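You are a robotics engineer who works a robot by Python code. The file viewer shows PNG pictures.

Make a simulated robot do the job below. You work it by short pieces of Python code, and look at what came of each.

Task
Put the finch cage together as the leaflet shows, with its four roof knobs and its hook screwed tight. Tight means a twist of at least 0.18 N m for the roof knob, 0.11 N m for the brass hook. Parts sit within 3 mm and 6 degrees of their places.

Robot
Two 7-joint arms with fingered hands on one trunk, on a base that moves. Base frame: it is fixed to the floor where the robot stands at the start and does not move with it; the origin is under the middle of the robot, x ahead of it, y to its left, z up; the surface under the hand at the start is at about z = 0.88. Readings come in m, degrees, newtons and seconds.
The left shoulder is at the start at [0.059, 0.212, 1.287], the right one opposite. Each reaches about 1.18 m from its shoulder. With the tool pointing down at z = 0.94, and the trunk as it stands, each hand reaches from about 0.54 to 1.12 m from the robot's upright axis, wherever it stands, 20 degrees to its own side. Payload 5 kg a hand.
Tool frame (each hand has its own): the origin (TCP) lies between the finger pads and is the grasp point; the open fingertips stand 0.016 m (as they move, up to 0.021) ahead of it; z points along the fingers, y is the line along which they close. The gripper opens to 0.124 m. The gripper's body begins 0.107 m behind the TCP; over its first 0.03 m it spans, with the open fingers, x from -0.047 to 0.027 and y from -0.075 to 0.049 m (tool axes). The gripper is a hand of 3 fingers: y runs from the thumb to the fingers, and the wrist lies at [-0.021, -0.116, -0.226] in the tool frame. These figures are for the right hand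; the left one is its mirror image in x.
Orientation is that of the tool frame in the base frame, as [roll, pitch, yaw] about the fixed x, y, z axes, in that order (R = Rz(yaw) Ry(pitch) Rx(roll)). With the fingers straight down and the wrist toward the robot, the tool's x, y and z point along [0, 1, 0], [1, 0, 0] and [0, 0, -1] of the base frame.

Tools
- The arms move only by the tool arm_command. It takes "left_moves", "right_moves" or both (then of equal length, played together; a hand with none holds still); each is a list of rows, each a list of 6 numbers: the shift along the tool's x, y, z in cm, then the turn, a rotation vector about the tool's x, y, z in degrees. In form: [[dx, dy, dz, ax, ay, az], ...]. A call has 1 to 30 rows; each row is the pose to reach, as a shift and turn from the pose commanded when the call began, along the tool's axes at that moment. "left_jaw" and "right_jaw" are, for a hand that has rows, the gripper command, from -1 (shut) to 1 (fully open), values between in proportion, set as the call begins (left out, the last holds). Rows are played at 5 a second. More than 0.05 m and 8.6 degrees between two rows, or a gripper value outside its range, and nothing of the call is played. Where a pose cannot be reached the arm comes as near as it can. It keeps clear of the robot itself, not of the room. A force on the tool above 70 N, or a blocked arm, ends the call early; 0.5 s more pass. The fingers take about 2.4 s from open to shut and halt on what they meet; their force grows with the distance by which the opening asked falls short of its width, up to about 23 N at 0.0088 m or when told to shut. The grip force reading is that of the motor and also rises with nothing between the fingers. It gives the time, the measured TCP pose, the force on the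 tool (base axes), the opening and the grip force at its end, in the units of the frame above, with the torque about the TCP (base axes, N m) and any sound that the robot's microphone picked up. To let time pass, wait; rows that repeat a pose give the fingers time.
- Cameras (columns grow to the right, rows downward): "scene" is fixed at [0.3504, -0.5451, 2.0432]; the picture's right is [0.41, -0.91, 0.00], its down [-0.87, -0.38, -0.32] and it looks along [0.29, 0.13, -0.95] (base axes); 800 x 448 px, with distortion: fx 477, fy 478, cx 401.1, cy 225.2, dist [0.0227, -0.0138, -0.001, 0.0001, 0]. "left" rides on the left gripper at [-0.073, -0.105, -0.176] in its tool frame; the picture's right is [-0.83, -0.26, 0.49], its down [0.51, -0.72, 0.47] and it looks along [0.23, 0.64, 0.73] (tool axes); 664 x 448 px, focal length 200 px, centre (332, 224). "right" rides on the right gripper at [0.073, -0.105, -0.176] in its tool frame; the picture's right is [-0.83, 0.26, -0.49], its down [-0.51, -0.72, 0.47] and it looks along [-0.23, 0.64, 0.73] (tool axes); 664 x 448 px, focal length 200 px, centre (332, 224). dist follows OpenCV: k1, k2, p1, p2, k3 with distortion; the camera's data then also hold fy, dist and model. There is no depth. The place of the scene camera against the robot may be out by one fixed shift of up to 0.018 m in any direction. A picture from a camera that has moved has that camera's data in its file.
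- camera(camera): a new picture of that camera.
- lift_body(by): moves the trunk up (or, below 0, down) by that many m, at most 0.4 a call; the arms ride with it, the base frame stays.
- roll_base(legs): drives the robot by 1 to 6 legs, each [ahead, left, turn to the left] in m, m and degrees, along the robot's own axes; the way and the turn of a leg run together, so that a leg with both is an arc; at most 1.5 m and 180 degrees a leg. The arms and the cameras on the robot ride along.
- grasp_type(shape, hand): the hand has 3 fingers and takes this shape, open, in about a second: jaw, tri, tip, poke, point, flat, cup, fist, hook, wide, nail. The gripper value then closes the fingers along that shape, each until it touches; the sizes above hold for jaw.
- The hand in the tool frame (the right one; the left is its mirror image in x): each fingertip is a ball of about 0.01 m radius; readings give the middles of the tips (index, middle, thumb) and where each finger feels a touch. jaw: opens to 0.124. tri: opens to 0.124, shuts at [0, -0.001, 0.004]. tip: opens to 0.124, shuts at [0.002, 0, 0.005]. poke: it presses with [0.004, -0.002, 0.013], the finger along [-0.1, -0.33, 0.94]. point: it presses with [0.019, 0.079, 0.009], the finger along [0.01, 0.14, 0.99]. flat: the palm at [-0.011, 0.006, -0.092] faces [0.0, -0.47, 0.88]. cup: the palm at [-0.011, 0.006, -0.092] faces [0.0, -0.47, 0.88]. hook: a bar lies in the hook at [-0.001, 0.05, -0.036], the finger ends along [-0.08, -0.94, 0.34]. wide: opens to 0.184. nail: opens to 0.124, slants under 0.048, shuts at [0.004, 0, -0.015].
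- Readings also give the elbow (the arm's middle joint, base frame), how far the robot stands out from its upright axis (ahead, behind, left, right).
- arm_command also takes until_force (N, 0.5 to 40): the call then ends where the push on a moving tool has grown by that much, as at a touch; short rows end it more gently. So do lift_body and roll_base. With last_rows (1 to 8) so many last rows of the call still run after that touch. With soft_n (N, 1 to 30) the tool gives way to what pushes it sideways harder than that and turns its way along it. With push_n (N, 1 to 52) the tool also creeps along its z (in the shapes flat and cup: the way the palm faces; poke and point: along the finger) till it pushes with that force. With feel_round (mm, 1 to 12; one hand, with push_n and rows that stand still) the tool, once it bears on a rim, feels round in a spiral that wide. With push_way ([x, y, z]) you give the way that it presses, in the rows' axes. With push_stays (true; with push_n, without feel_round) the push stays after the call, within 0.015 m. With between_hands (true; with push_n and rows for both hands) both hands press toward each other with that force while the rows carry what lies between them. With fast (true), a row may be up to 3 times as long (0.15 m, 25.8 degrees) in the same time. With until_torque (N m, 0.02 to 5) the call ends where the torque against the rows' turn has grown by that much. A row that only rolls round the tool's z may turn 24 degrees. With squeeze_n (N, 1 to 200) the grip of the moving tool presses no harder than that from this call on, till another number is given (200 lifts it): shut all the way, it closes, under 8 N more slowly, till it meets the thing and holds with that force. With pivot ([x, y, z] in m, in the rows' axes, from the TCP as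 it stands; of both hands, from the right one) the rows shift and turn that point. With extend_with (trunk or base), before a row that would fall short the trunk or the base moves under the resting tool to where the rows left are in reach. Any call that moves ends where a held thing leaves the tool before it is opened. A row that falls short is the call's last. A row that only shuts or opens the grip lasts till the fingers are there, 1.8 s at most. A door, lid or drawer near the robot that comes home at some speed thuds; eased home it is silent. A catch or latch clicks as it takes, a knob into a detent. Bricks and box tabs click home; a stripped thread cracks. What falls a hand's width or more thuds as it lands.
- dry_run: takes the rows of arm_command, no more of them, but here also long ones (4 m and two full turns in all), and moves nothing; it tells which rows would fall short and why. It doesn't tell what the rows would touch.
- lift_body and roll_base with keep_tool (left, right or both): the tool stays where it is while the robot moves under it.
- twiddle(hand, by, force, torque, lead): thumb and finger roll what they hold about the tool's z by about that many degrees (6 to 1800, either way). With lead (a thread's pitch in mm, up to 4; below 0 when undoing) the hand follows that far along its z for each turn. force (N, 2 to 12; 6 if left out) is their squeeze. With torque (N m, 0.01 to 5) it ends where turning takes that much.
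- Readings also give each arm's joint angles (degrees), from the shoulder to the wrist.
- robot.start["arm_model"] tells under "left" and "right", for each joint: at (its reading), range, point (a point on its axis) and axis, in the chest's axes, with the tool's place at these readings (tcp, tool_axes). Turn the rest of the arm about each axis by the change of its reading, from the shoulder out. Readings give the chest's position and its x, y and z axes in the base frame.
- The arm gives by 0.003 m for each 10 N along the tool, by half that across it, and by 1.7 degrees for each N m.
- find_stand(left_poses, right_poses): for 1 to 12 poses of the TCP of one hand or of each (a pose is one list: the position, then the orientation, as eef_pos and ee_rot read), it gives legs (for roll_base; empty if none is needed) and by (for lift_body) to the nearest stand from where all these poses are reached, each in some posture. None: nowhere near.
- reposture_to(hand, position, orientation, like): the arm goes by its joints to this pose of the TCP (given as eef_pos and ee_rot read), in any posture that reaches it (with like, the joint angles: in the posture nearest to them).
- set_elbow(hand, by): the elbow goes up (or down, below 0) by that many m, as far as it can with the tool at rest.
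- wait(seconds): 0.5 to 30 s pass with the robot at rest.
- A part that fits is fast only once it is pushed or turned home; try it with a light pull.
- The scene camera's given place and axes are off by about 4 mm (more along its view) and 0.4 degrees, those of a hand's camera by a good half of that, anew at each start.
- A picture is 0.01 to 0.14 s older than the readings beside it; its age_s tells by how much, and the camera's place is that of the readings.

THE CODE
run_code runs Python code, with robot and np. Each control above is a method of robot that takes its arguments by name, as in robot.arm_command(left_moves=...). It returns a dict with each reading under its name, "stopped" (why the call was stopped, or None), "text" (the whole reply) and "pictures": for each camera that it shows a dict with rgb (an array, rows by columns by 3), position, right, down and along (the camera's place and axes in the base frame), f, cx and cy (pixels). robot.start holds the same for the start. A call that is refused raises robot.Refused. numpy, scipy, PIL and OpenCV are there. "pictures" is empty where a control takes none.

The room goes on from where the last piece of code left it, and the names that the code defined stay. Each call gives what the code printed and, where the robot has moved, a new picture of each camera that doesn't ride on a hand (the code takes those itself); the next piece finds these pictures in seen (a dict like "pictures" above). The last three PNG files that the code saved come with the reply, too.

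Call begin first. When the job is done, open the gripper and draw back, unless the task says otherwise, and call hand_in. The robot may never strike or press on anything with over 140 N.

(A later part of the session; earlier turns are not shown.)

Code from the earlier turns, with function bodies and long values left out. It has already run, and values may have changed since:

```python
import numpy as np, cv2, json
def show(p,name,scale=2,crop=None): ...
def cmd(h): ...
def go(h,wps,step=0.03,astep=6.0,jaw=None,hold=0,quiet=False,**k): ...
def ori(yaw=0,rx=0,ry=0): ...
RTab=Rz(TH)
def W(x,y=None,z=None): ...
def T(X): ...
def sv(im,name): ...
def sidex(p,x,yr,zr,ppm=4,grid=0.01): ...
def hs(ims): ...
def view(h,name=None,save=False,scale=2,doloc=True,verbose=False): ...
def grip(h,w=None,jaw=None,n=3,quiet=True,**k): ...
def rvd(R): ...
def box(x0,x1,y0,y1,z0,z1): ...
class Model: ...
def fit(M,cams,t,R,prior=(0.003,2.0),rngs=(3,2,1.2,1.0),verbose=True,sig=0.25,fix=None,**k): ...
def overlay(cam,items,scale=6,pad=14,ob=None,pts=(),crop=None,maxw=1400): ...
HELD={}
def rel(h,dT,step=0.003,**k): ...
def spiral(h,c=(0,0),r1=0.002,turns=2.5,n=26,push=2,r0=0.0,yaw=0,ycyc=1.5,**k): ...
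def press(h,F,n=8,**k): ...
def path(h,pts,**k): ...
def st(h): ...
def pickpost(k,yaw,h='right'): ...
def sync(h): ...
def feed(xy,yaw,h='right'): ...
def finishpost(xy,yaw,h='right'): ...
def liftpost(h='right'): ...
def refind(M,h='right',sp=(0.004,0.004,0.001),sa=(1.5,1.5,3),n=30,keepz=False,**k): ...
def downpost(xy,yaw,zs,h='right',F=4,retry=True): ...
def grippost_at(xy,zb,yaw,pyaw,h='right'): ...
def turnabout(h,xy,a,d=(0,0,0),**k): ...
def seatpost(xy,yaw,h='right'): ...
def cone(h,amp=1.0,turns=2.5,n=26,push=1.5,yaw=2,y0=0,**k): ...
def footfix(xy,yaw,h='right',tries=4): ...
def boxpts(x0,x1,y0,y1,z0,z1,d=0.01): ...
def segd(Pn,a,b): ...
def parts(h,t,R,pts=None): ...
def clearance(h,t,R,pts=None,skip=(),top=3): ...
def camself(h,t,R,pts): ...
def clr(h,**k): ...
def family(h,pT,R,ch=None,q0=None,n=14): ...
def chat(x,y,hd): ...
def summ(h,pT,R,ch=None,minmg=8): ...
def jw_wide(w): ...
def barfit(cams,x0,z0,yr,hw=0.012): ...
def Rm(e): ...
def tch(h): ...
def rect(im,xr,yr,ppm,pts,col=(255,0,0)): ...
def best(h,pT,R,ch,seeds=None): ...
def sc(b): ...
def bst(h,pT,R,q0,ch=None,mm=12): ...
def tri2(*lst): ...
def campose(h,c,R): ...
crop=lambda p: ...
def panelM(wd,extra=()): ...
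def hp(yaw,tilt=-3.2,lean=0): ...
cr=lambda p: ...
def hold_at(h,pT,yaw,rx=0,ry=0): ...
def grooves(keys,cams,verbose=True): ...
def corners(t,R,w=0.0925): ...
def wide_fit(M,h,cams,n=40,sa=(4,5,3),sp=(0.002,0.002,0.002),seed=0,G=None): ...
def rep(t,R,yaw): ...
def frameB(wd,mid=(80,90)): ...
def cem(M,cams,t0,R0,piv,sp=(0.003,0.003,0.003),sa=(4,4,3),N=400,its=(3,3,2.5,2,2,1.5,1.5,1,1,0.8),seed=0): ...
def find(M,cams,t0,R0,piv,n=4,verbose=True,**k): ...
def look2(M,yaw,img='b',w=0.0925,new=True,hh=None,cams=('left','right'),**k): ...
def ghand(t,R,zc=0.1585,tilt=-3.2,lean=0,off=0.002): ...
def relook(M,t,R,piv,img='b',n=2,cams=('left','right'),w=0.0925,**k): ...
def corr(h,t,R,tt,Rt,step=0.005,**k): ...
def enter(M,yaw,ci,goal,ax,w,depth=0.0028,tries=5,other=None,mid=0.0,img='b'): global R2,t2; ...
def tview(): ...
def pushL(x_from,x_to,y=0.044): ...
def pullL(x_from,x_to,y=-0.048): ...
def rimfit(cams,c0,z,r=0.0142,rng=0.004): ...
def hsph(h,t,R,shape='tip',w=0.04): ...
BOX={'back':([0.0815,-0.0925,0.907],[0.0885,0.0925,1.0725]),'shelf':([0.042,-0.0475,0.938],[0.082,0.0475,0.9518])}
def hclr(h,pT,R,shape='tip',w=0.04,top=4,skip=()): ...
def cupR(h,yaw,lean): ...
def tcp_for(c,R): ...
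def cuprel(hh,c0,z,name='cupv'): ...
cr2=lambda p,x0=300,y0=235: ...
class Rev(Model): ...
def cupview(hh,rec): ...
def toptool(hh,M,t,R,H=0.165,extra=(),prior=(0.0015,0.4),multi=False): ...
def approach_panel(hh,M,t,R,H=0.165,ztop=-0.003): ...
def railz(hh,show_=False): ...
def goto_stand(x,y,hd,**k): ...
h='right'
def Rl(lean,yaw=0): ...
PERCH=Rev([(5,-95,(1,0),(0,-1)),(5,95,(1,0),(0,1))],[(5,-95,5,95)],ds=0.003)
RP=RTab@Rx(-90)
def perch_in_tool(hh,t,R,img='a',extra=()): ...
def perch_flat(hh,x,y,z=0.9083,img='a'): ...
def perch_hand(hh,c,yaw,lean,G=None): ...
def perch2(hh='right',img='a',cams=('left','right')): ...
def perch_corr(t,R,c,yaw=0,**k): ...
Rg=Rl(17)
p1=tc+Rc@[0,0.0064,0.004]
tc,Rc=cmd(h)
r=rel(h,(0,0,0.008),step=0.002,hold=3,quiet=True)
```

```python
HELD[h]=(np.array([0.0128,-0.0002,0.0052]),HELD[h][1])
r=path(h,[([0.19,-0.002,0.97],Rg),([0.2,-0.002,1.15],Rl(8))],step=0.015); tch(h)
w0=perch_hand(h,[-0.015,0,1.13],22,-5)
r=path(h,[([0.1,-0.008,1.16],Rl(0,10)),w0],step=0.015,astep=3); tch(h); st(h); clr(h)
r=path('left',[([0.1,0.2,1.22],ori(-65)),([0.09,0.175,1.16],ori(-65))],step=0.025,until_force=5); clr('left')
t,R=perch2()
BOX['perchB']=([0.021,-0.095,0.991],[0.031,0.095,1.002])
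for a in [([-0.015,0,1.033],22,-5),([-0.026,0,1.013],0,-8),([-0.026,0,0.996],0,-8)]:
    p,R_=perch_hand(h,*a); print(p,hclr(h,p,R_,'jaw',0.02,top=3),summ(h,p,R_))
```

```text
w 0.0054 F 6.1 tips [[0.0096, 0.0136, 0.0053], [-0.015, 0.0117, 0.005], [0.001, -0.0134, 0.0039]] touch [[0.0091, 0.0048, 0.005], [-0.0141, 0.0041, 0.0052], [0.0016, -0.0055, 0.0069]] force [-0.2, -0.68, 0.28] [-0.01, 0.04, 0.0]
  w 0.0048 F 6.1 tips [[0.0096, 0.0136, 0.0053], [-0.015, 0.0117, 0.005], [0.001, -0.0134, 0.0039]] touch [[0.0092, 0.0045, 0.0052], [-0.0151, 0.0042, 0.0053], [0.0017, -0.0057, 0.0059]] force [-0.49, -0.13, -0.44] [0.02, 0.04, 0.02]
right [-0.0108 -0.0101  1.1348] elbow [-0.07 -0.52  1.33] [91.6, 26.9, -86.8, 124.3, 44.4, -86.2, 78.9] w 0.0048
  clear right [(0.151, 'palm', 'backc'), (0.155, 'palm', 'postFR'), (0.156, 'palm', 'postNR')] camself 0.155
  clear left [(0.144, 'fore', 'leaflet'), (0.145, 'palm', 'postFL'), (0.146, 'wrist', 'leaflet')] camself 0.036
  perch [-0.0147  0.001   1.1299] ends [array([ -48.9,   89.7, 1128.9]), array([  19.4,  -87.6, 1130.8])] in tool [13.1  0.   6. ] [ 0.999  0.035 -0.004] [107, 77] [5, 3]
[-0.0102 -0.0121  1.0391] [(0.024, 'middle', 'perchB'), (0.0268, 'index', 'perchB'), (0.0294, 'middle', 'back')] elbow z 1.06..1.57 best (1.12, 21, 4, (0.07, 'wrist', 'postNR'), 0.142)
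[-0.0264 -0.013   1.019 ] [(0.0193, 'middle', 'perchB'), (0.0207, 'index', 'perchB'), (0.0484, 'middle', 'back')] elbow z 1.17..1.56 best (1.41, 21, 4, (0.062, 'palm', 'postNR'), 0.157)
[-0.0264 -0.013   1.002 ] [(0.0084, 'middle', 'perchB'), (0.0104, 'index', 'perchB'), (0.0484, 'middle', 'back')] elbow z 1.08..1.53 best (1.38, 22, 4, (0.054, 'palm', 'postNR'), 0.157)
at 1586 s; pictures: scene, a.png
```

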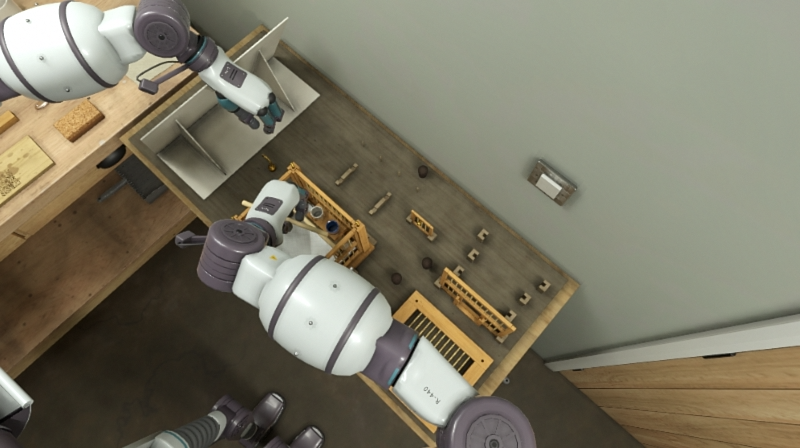

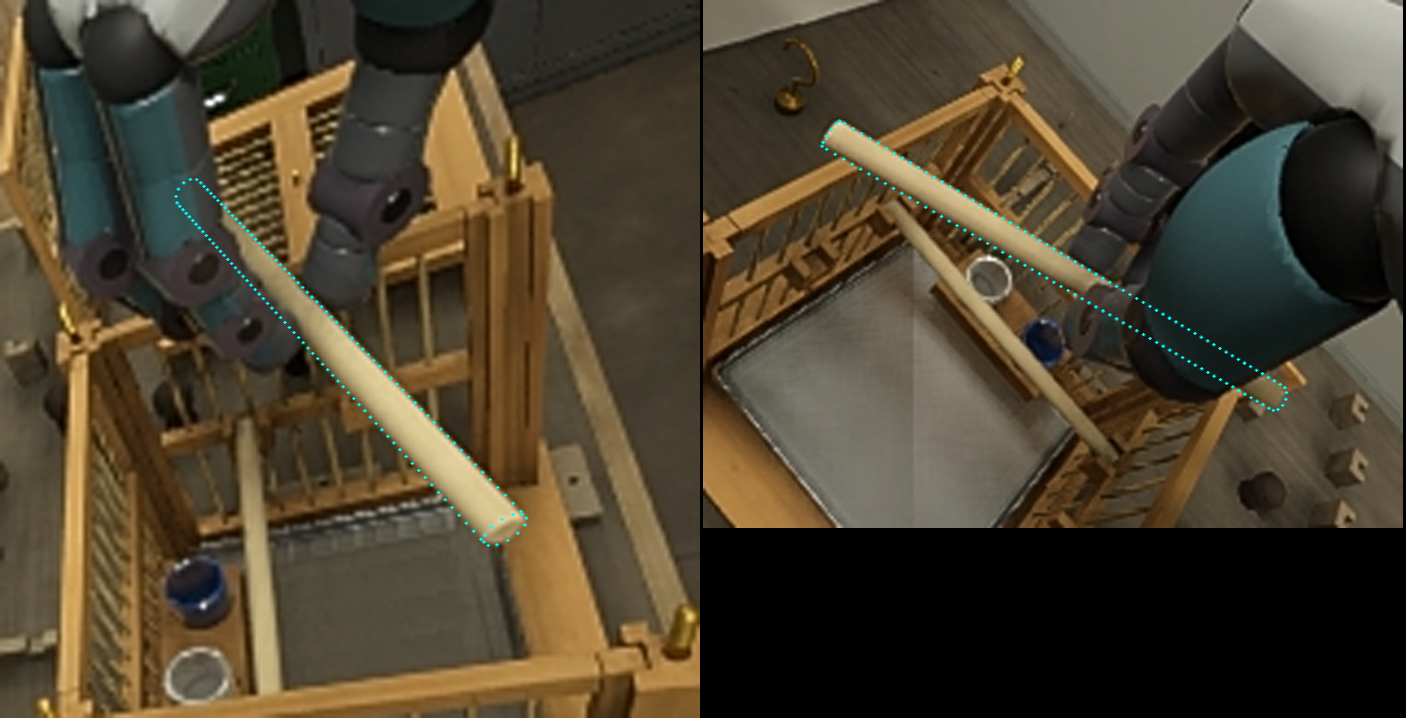

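```python
r=path(h,[perch_hand(h,[-0.012,0,1.09],22,-8),perch_hand(h,[-0.012,0,1.035],22,-8)],step=0.008,until_force=2.5); clr(h)
t,R=perch2(img=None)
if not r['stopped']:
    r=path(h,[perch_hand(h,[-0.02,0,1.026],8,-16)],step=0.005,astep=2,until_force=2.5); clr(h)
    t,R=perch2(img=None)
if not r['stopped']:
    r=path(h,[perch_hand(h,[-0.026,0,1.013],0,-18)],step=0.004,astep=2,until_force=2.5); clr(h)
    t,R=perch2(img=None)
    r=perch_corr(t,R,[-0.026,-0.0003,1.0095],step=0.002,until_force=2.5)
    t,R=perch2(); tch(h)
p,R_=perch_hand(h,[-0.026,0,0.996],0,-18); print(hclr(h,p,R_,'jaw',0.02,top=3))
```

```text
clear right [(0.067, 'wrist', 'postNR'), (0.071, 'palm', 'postNR'), (0.074, 'palm', 'backc')] camself 0.157
  perch [-0.0115  0.0006  1.0356] ends [array([ -47.1,   88.7, 1035.3]), array([  24.1,  -87.4, 1036. ])] in tool [12.9  0.3  6.4] [ 0.999  0.036 -0.001] [104, 90] [3, 5]
  clear right [(0.059, 'palm', 'postNR'), (0.067, 'wrist', 'postNR'), (0.073, 'palm', 'sideR')] camself 0.155
  perch [-0.0223 -0.001   1.0291] ends [array([ -36.8,   92.9, 1029.5]), array([  -7.9,  -94.9, 1028.7])] in tool [12.1 -1.8  3.4] [ 1.     0.028 -0.011] [112, 89] [4, 4]
  clear right [(0.058, 'palm', 'postNR'), (0.067, 'palm', 'sideR'), (0.071, 'fore', 'postNR')] camself 0.15
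  perch [-0.0239  0.0007  1.012 ] ends [array([ -25.9,   95.7, 1012.1]), array([ -21.9,  -94.3, 1011.9])] in tool [12.5 -0.5  5.8] [ 1.     0.007 -0.021] [107, 63] [4, 4]
  perch [-0.0258 -0.0006  1.0097] ends [array([ -26.3,   94.4, 1009.8]), array([ -25.3,  -95.6, 1009.6])] in tool [12.  -0.4  6. ] [ 1.     0.005 -0.022] [116, 80] [4, 3]
  w 0.0051 F 6.1 tips [[0.008, 0.0113, 0.0048], [-0.0152, 0.0124, 0.0048], [0.0005, -0.0142, 0.0038]] touch [[0.0095, 0.0031, 0.0046], [-0.0145, 0.0041, 0.0069], [0.0002, -0.0047, 0.0058]] force [-0.13, 0.02, -0.02] [0.01, 0.02, 0.03]
[(0.0146, 'middle', 'perchB'), (0.0157, 'index', 'perchB'), (0.0558, 'palmB', 'rodNR')]
at 1595 s; pictures: scene, a.png
```

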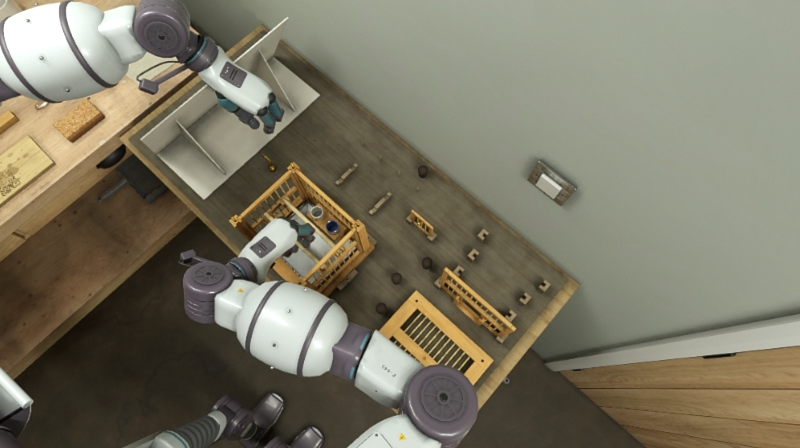

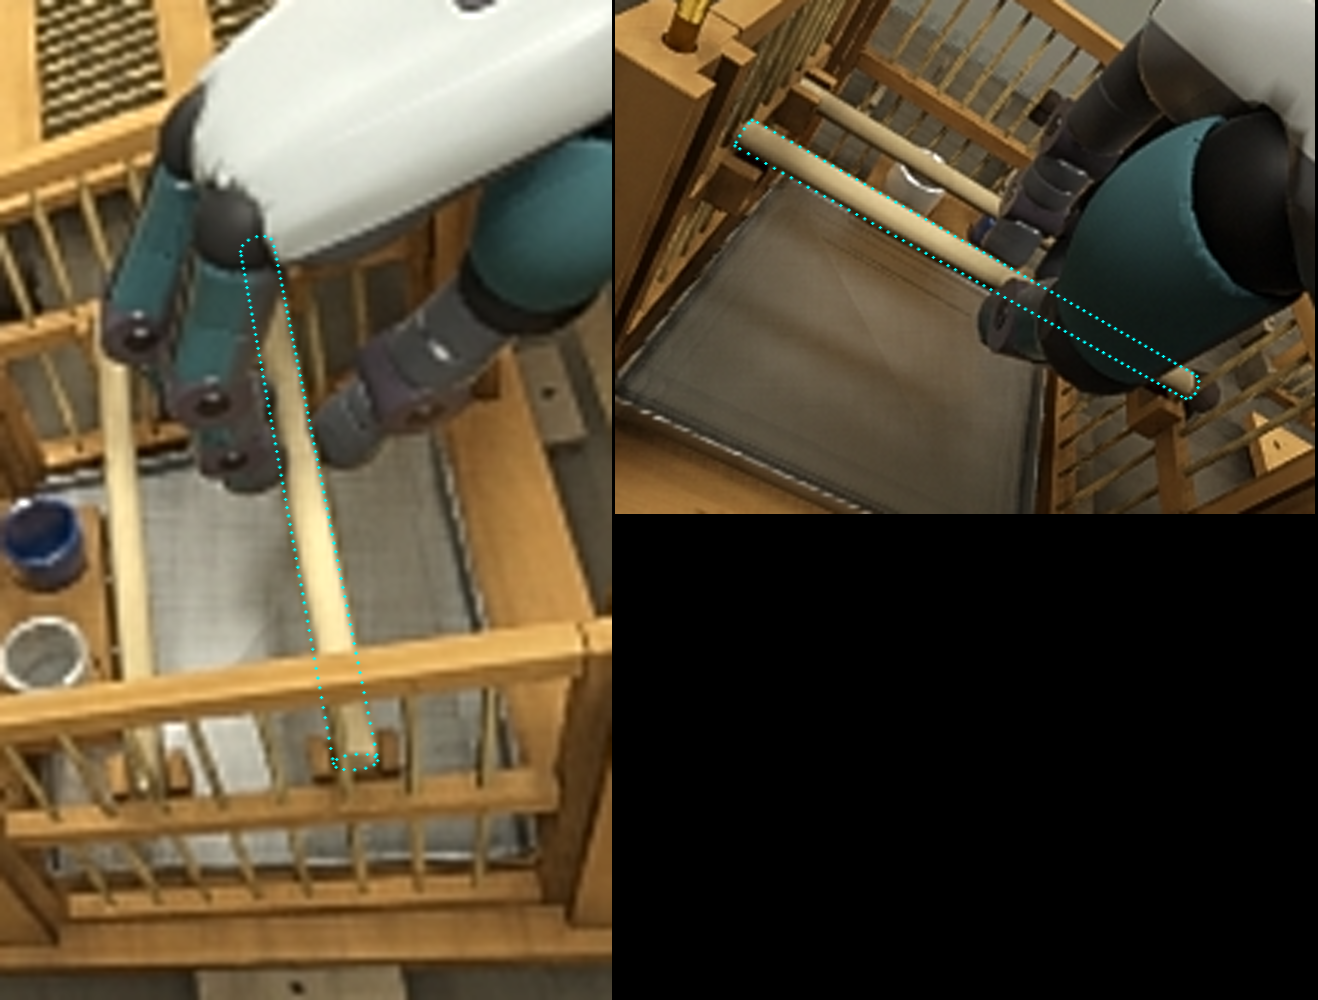

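```python
r=perch_corr(t,R,[-0.026,0,0.9958],step=0.001,until_force=2)
t,R=perch2(); tch(h)
```

```text
t=1599.0 stop=stopped in row 15 (right hand): the force on the tool changed by as much as was asked; the commanded pose now lies on the row's line, as far along as the tool got pos=[0.5202, -0.2029, 1.0037] rot=[162.3, 1.3, 71.2] F=[0.0, -0.2, 0.2] T=[-0.02, 0.0, -0.02] w=0.0052 gf=5.8
   > right_touch: [[0.0095, 0.0041, 0.0047], [-0.0151, 0.0037, 0.0066], [0.001, -0.0053, 0.0055]]
   > right joints allow a turn about the tool's z of: [10.0, -100.0]
   > stopped in row 15 (right hand): the force on the tool changed by as much as was asked; the commanded pose now lies on the row's line, as far along as the tool got
   err [ 1.4 -0.3  3.1] [-0.02  0.31 -0.14]
  perch [-0.0261  0.0002  0.9975] ends [array([-25.4,  95.2, 997.5]), array([-26.8, -94.9, 997.5])] in tool [12.9 -0.2  6. ] [ 1.     0.009 -0.02 ] [114, 88] [4, 4]
  w 0.0052 F 5.8 tips [[0.008, 0.0113, 0.0048], [-0.0152, 0.0124, 0.0048], [0.0011, -0.0145, 0.0039]] touch [[0.0095, 0.0041, 0.0047], [-0.0151, 0.0037, 0.0066], [0.001, -0.0053, 0.0055]] force None [-0.02, 0.0, -0.02]
at 1599 s; pictures: scene, a.png
```

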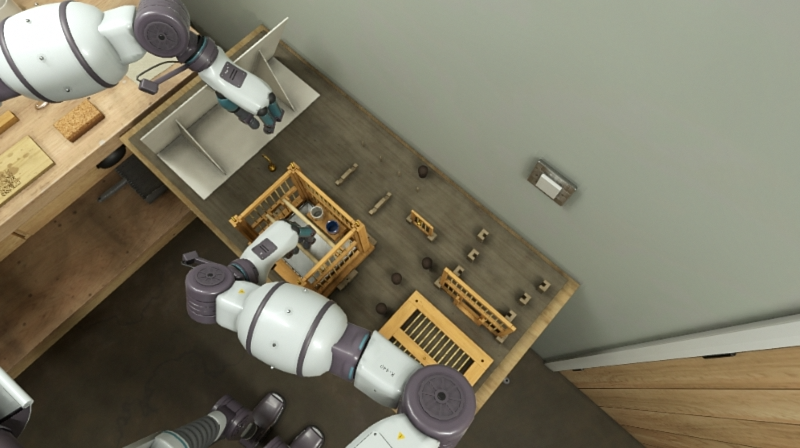

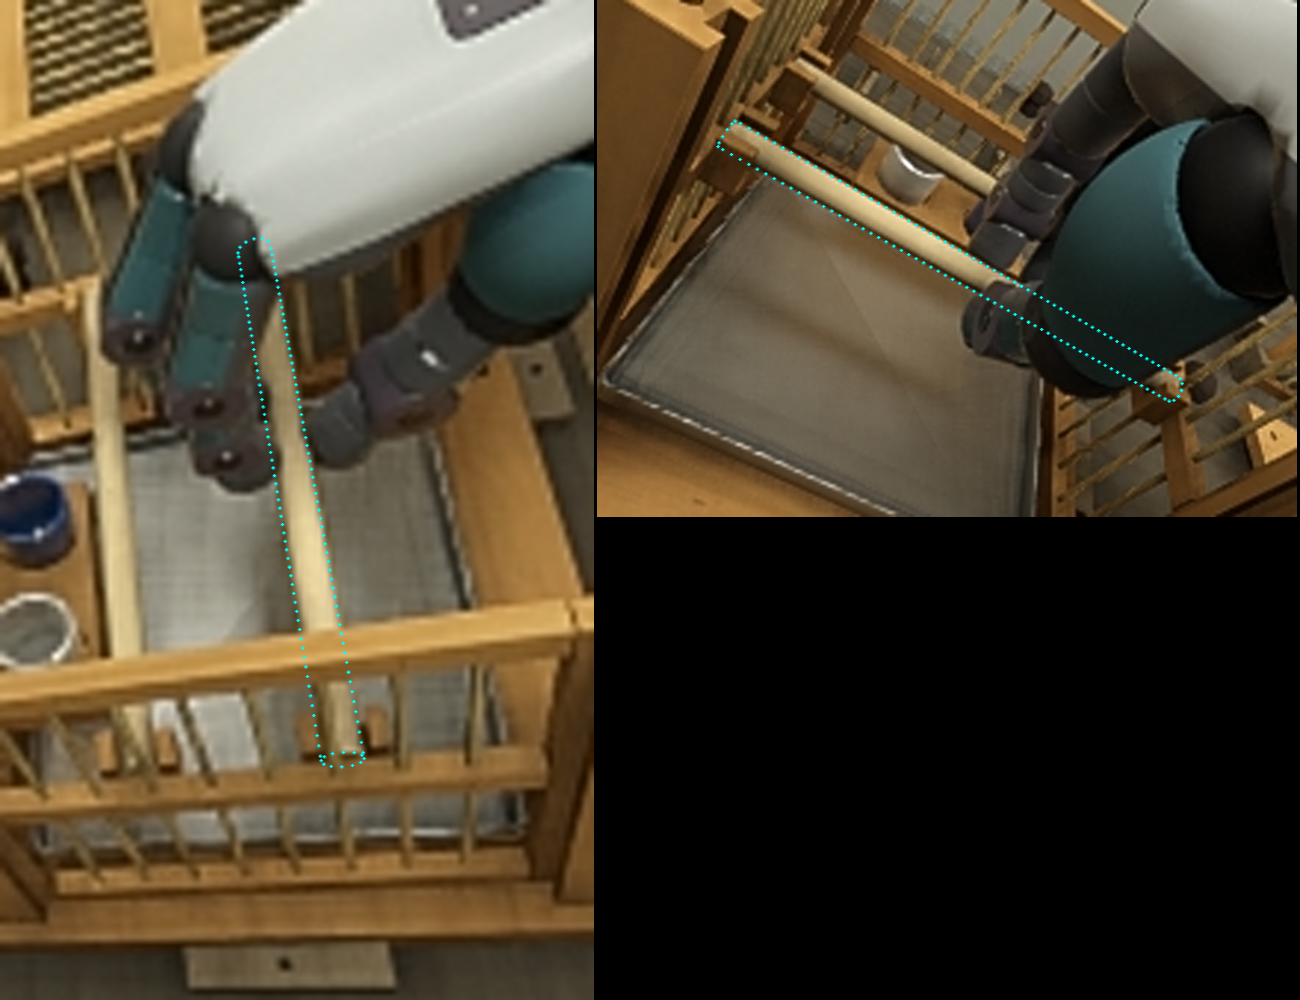

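```python
sync(h); grip(h,0.02,n=5); tch(h)
tc,Rc=cmd(h); r=go(h,[(tc-Rc[:,2]*0.03,Rc)],step=0.005,hold=2,quiet=True,until_force=3)
r=path(h,[([-0.05,-0.013,1.06],Rl(-15)),([-0.06,-0.03,1.06],Rl(-25,15))],step=0.015,astep=4); clr(h)
ps={c:view(c) for c in ('left','right')}; print(T(ps['right']['position']))
ms=[]
for x in (0.026,-0.026):
    t,R=fit(PERCH,list(ps.values()),W(x,0,0.997),RP,prior=(0.002,1.),need=None); print([T(t+R[:,2]*s*0.095) for s in (1,-1)]); ms.append((PERCH,t,R))
show(ps['right'],'a',4,crop=(180,170,480,400)); show(ps['left'],'b',6,crop=(300,200,460,340))
```

```text
w 0.0178 F 0.0 tips [[0.0097, 0.019, 0.0044], [-0.0152, 0.02, 0.0048], [0.0005, -0.0212, 0.0038]] touch None force [-0.22, -0.21, 0.14] [-0.01, 0.04, -0.01]
  clear right [(0.058, 'palm', 'postNR'), (0.078, 'palm', 'sideR'), (0.103, 'wrist', 'postNR')] camself 0.154
[-0.2432 -0.0019  1.1723]
  fit n [136, 86] med 0.21 d [-0.5 -0.7 -1. ] [ 0.21 -0.03  0.07] sd [0.09 0.1  0.25] [0.12 0.11 1.01]
[array([0.0255, 0.094 , 0.9981]), array([ 0.0256, -0.096 ,  0.9974])]
  fit n [133, 107] med 0.25 d [-0.  -0.3  0.4] [ 0.17  0.29 -0.12] sd [0.08 0.1  0.2 ] [0.09 0.07 1.02]
[array([-0.0255,  0.0954,  0.9976]), array([-0.0265, -0.0946,  0.9971])]
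at 1605 s; pictures: scene, a.png, b.png
```

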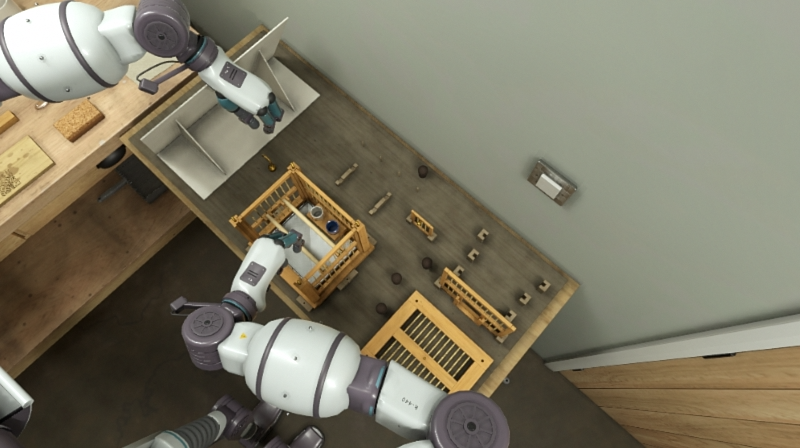

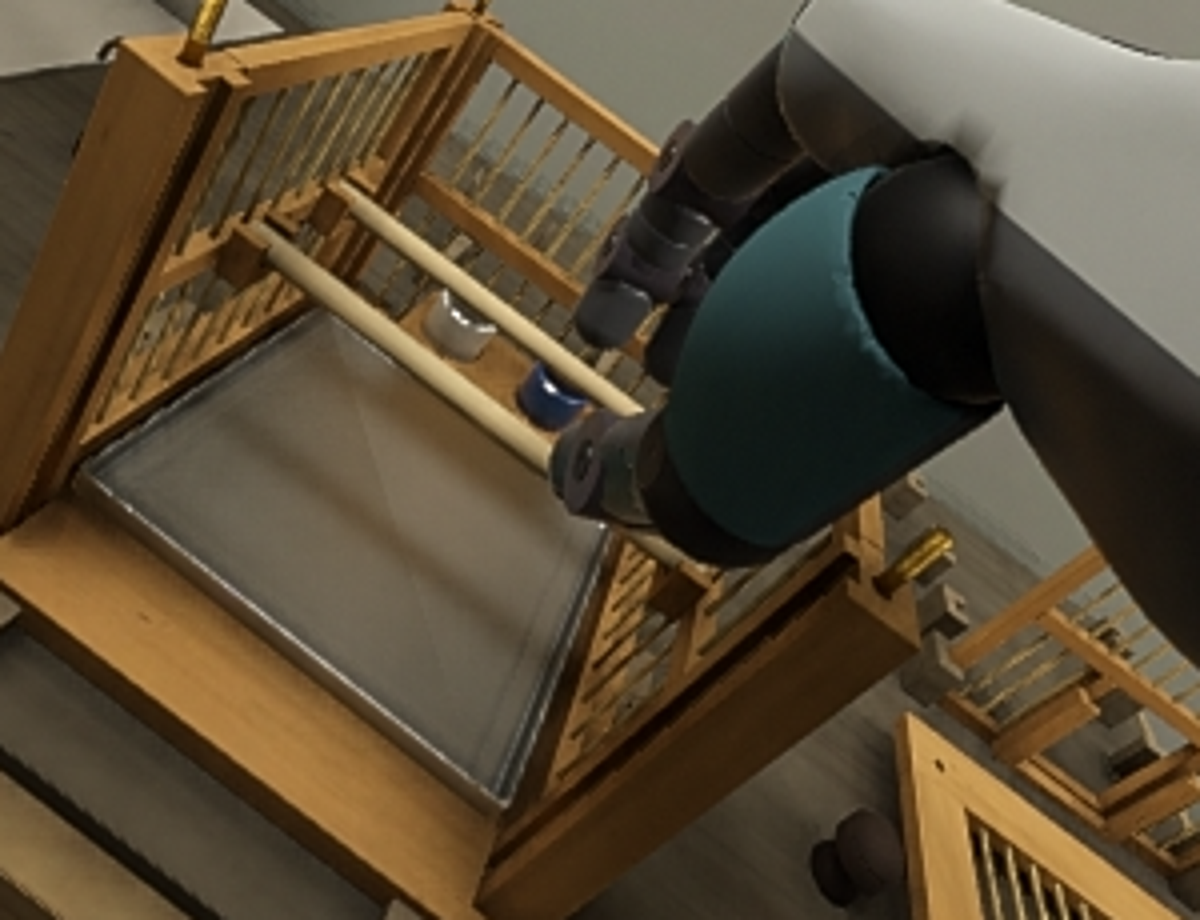

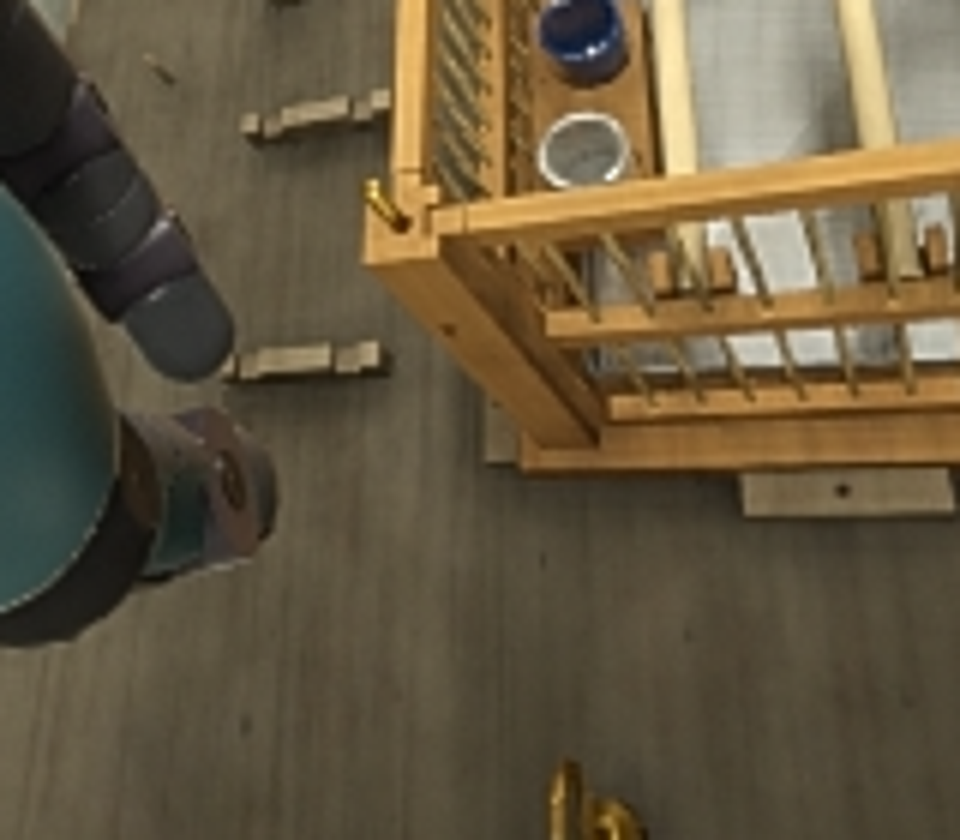

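```python
BOX['perchF']=([-0.031,-0.095,0.991],[-0.021,0.095,1.002])
for stand in [(-0.66,-0.1,0),(-0.68,-0.05,0),(-0.66,-0.15,5),(-0.7,-0.1,5)]:
    ch=chat(*stand); print('STAND',stand)
    print('  pick',summ('right',[0.143,-0.389,1.055],hp(0,-3.5),ch))
    print('  door',summ('right',[0.21,-0.165,0.95],hp(0,-3.5),ch))
    print('  hi  ',summ('right',[-0.085,0,1.27],hp(0,-3.5),ch))
    print('  lo  ',summ('right',[-0.085,0,1.068],hp(0,-3.5),ch))
    print('  dlo ',summ('right',[-0.095,0,0.975],Rl(-30),ch))
    pc=campose('left',[-0.085,0.27,1.27],ori(-70)); print('  obs',pc,summ('left',pc,ori(-70),ch))
```

```text
STAND (-0.66, -0.1, 0)
  pick elbow z 1.01..1.49 best (1.24, 49, 4, (0.07, 'palm', 'front'), 0.134)
  door none; best (1.02, 14, 2, (0.002, 'cam', 'postFR'), 0.088)
  hi   elbow z 1.42..1.76 best (1.57, 26, 4, (0.262, 'palm', 'postNR'), 0.161)
  lo   elbow z 1.16..1.61 best (1.39, 25, 4, (0.09, 'palm', 'postNR'), 0.161)
  dlo  elbow z 1.03..1.43 best (1.03, 21, 6, (np.float64(0.027), 'elbow', 'table'), 0.151)
  obs [0.0195 0.1963 1.094 ] elbow z 1.16..1.46 best (1.3, 50, 6, (0.076, 'wrist', 'leaflet'), 0.03)
STAND (-0.68, -0.05, 0)
  pick elbow z 1.03..1.47 best (1.28, 55, 4, (0.07, 'palm', 'front'), 0.134)
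  door none; best (1.03, 24, 2, (0.002, 'cam', 'postFR'), 0.096)
  hi   elbow z 1.4..1.74 best (1.48, 24, 6, (0.262, 'palm', 'postNR'), 0.157)
  lo   elbow z 1.09..1.59 best (1.29, 24, 4, (0.09, 'palm', 'postNR'), 0.157)
  dlo  elbow z 1.02..1.4 best (1.07, 22, 4, (0.056, 'palm', 'postNR'), 0.154)
  obs [0.0195 0.1963 1.094 ] elbow z 1.16..1.47 best (1.3, 51, 6, (0.076, 'wrist', 'leaflet'), 0.036)
STAND (-0.66, -0.15, 5)
  pick elbow z 1.01..1.49 best (1.24, 45, 4, (0.07, 'palm', 'front'), 0.14)
  door none; best (1.02, 25, 2, (0.002, 'cam', 'postFR'), 0.107)
  hi   elbow z 1.43..1.76 best (1.58, 28, 4, (0.262, 'palm', 'postNR'), 0.161)
  lo   elbow z 1.18..1.62 best (1.41, 27, 4, (0.09, 'palm', 'postNR'), 0.16)
  dlo  elbow z 1.03..1.43 best (1.03, 16, 6, (np.float64(0.029), 'elbow', 'table'), 0.149)
  obs [0.0195 0.1963 1.094 ] elbow z 1.21..1.47 best (1.35, 48, 5, (0.076, 'wrist', 'leaflet'), 0.026)
STAND (-0.7, -0.1, 5)
  pick elbow z 1.02..1.48 best (1.29, 53, 4, (0.07, 'palm', 'front'), 0.138)
  door none; best (1.04, 25, 2, (0.002, 'cam', 'postFR'), 0.101)
  hi   elbow z 1.41..1.74 best (1.56, 28, 4, (0.262, 'palm', 'postNR'), 0.161)
  lo   elbow z 1.1..1.6 best (1.39, 28, 4, (0.09, 'palm', 'postNR'), 0.161)
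  dlo  elbow z 1.06..1.39 best (1.06, 22, 6, (np.float64(0.053), 'elbow', 'table'), 0.153)
  obs [0.0195 0.1963 1.094 ] elbow z 1.21..1.48 best (1.3, 48, 6, (0.076, 'wrist', 'leaflet'), 0.023)
at 1605 s; pictures: none, as the robot has not moved
```

```python
r=path('left',[([0.09,0.22,1.29],ori(-62))]); clr('left')
r=path(h,[([-0.05,-0.02,1.16],Rl(-10,15)),([0.02,-0.16,1.13],Rl(0,20))]); clr(h)
v=view(h); show(v,'a',5,crop=(180,180,400,350))
r=path(h,[([0.1,-0.3,1.2],Rl(0))]); clr(h)
r=goto_stand(-0.68,-0.08,2); st('left'); st('right'); clr('left'); clr('right')
v=view(h,'fr1'); show(v,'b',2)
```

```text
clear left [(np.float64(0.234), 'palm', 'wall'), (0.24, 'fore', 'leaflet'), (0.24, 'palm', 'leaflet')] camself 0.025
  clear right [(0.122, 'palm', 'postFR'), (0.139, 'palm', 'sideR'), (0.146, 'palm', 'backc')] camself 0.15
  clear right [(0.213, 'palm', 'switch'), (0.214, 'palm', 'front'), (np.float64(0.219), 'palm', 'wall')] camself 0.15
[[-0.1219, 0.0904, 0], [0, 0, -3.08]]
roll None [-0.1221, -0.0633, -16.4] [-0.6797 -0.0834  0.    ] 2.0783789267024773 [-0.0201  0.2639  1.2904] [-0.0381 -0.2531  1.2001]
left [-0.0201  0.2639  1.2904] elbow [-0.44  0.55  1.41] [104.2, 62.7, -81.4, 91.9, 115.4, -74.4, -37.2] w 0.0097
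right [-0.0381 -0.2531  1.2001] elbow [-0.35 -0.66  1.35] [92.5, 55.7, -76.7, 121.8, 57.2, -86.0, 69.4] w 0.0178
  clear left [(0.22, 'palm', 'leaflet'), (0.261, 'wrist', 'leaflet'), (0.271, 'fore', 'leaflet')] camself 0.025
  clear right [(0.24, 'palm', 'postNR'), (0.248, 'palm', 'postFR'), (0.25, 'palm', 'sideR')] camself 0.15
at 1614 s; pictures: scene, a.png, b.png
```

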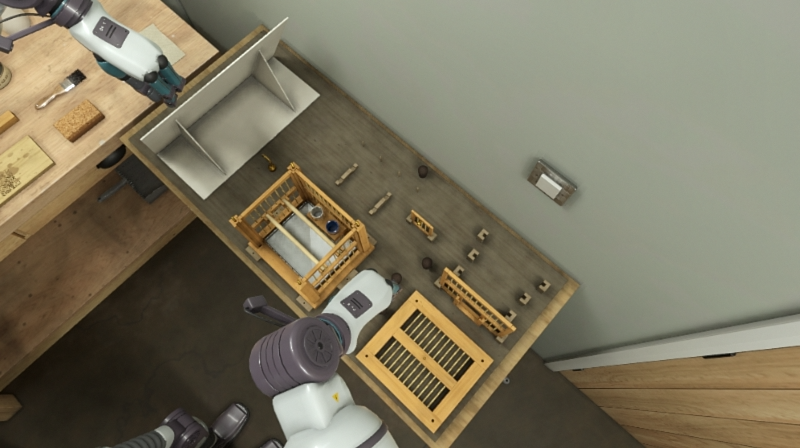

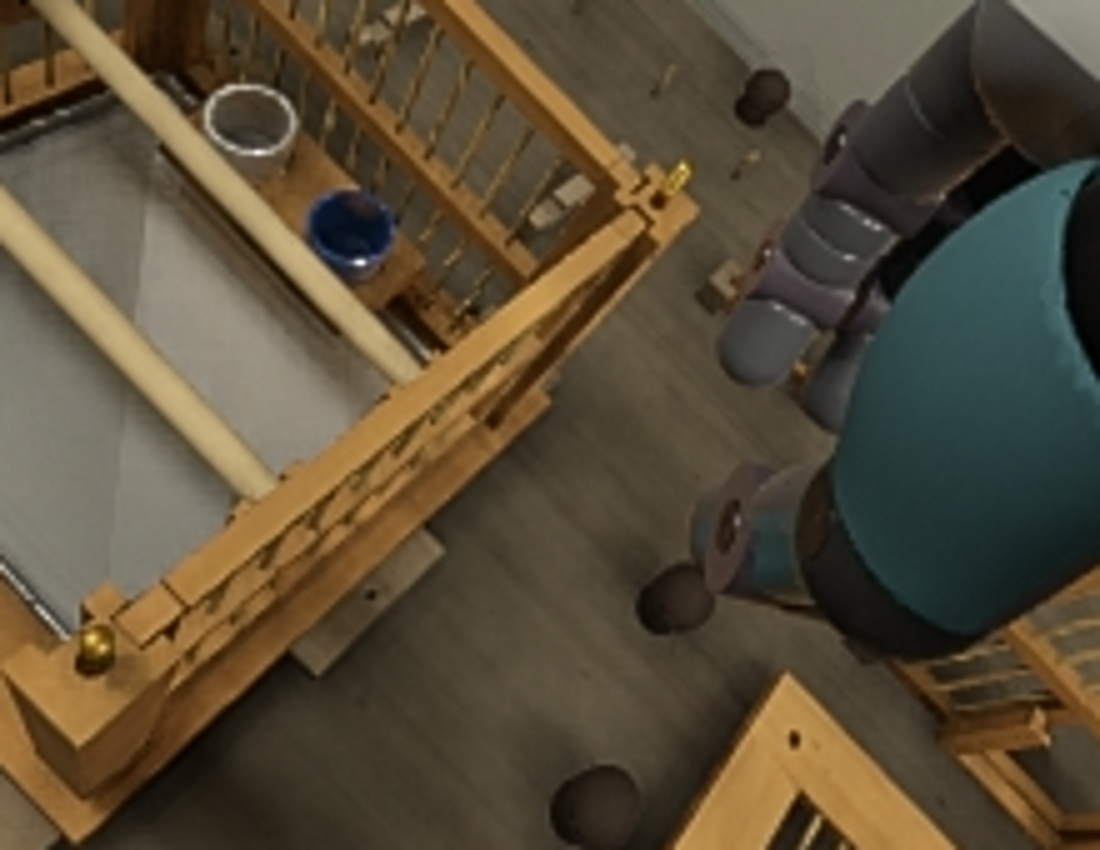

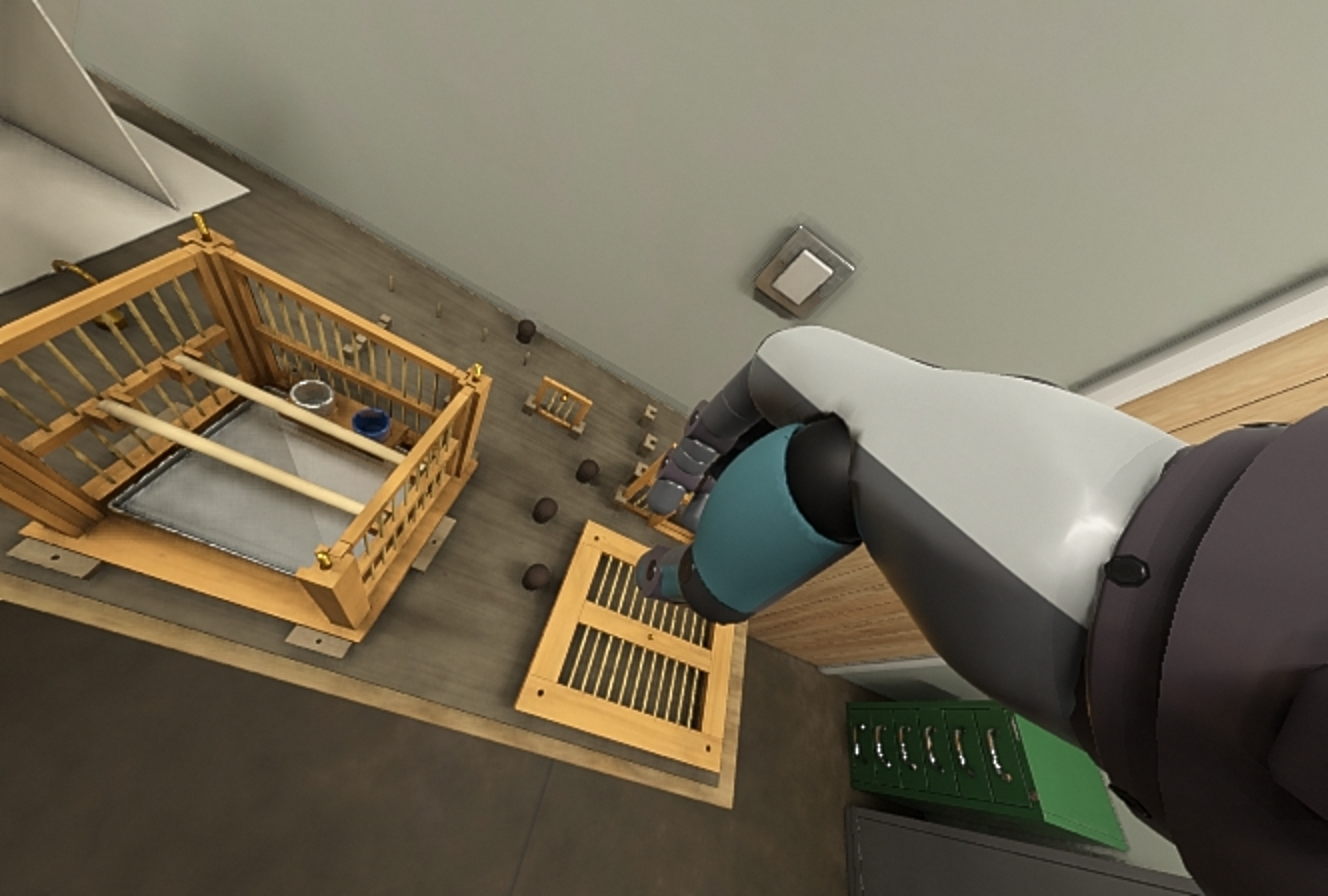

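```python
BOX['front']=([0.125,-0.482,0.89],[0.147,-0.296,1.058]); BOX['roof']=([-0.116,-0.503,0.89],[0.092,-0.265,0.925])
for pT,R in [([0.07,-0.5,1.0],Rl(-35,10)),([0.07,-0.46,1.03],Rl(-15,35))]:
    print(hclr(h,pT,R,'jaw',0.02,top=3),summ(h,pT,R))
r=path(h,[([0.05,-0.48,1.12],Rl(-20,10)),([0.07,-0.5,1.0],Rl(-35,10))],step=0.025,until_force=5); st(h); clr(h)
a=view(h,'fr2'); print(a.get('nloc'),T(a['position'])); show(a,'a',2)
sv(sidex(a,0.1395,(-0.49,-0.29),(0.885,1.065),5),'b')
```

```text
[(0.0251, 'index', 'front'), (0.0305, 'middle', 'front'), (0.0492, 'thumb', 'roof')] elbow z 1.03..1.37 best (1.08, 41, 4, (np.float64(0.072), 'elbow', 'table'), 0.116)
[(0.0059, 'middle', 'front'), (0.0223, 'index', 'front'), (0.0603, 'thumb', 'front')] elbow z 1.02..1.42 best (1.11, 50, 4, (0.071, 'palm', 'front'), 0.061)
right [ 0.0709 -0.5013  0.9996] elbow [-0.53 -0.74  1.26] [48.2, 73.4, -62.5, 102.0, -11.8, -19.0, 90.3] w 0.0178
  clear right [(0.086, 'palm', 'front'), (np.float64(0.131), 'wrist', 'table'), (np.float64(0.14), 'cam', 'table')] camself 0.138
3 [-0.1265 -0.4595  1.0819]
at 1630 s; pictures: scene, a.png, b.png
```

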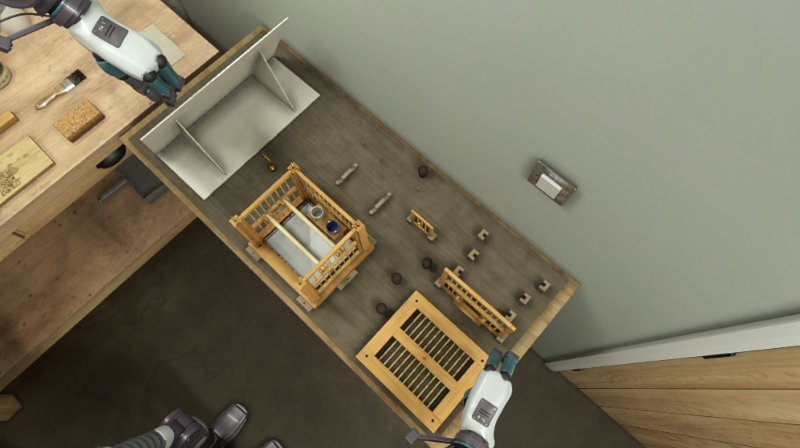

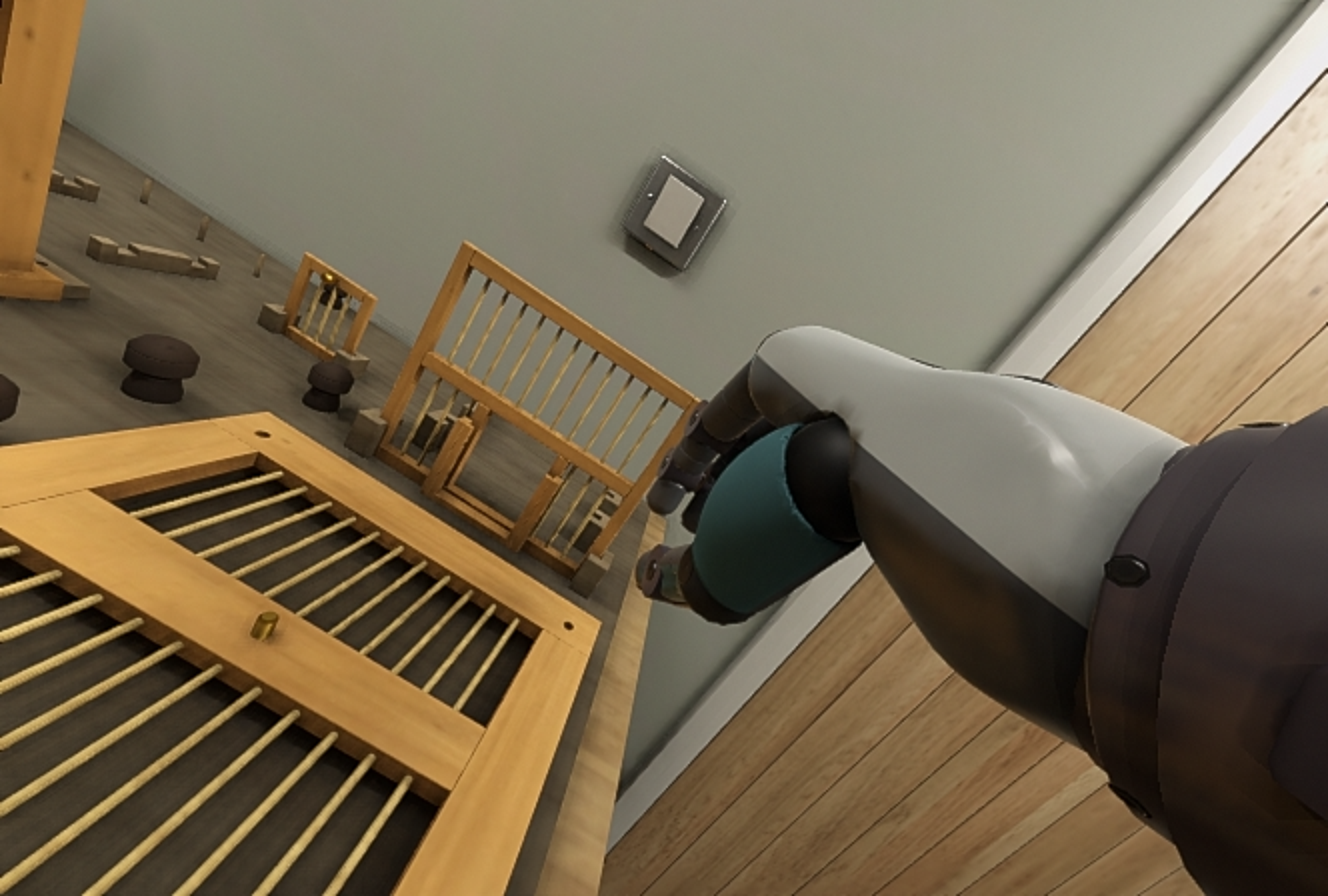

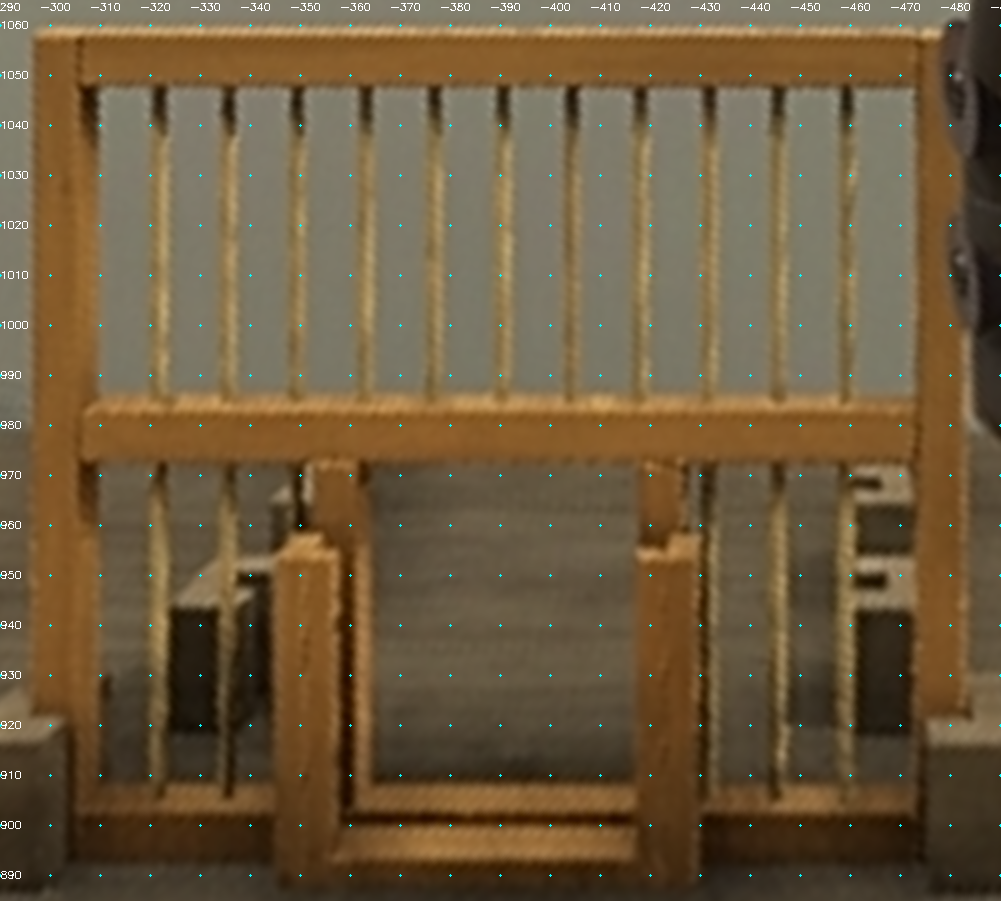

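```python
Rg=hp(0,-3.5)
r=path(h,[([0.05,-0.48,1.1],Rl(-20,10)),([0.135,-0.39,1.12],Rg)],step=0.025); st(h); clr(h)
b=view(h,'fr3'); print(b.get('nloc'))
FRONT=Model(frameB(185),extra=[box(-13,-3.5,-42,42,0,66)])
tF,RF=fit(FRONT,[a,b],W(0.143,-0.389,0.8925),RTab); print(T(tF),rvd(RTab.T@RF),T(tF+RF@[0,0,0.165]))
sv(hs([overlay(c,[(FRONT,tF,RF)],pad=20,ob=o,maxw=700) for c,o in zip([a,b],fit.ob)]),'a')
```

```text
right [ 0.1332 -0.39    1.1196] elbow [-0.36 -0.66  1.34] [89.0, 56.5, -82.2, 94.2, 56.6, -60.7, 47.1] w 0.0178
  clear right [(0.135, 'palm', 'front'), (0.173, 'palm', 'switch'), (np.float64(0.189), 'palm', 'wall')] camself 0.138
3
  fit n [505, 416] med 0.18 d [-0.5 -0.4  0.2] [0.05 0.11 0.14] sd [0.07 0.08 0.05] [0.04 0.04 0.04]
[ 0.1425 -0.3894  0.8927] [0.0498 0.1142 0.1361] [ 0.1428 -0.3895  1.0577]
at 1633 s; pictures: scene, a.png
```

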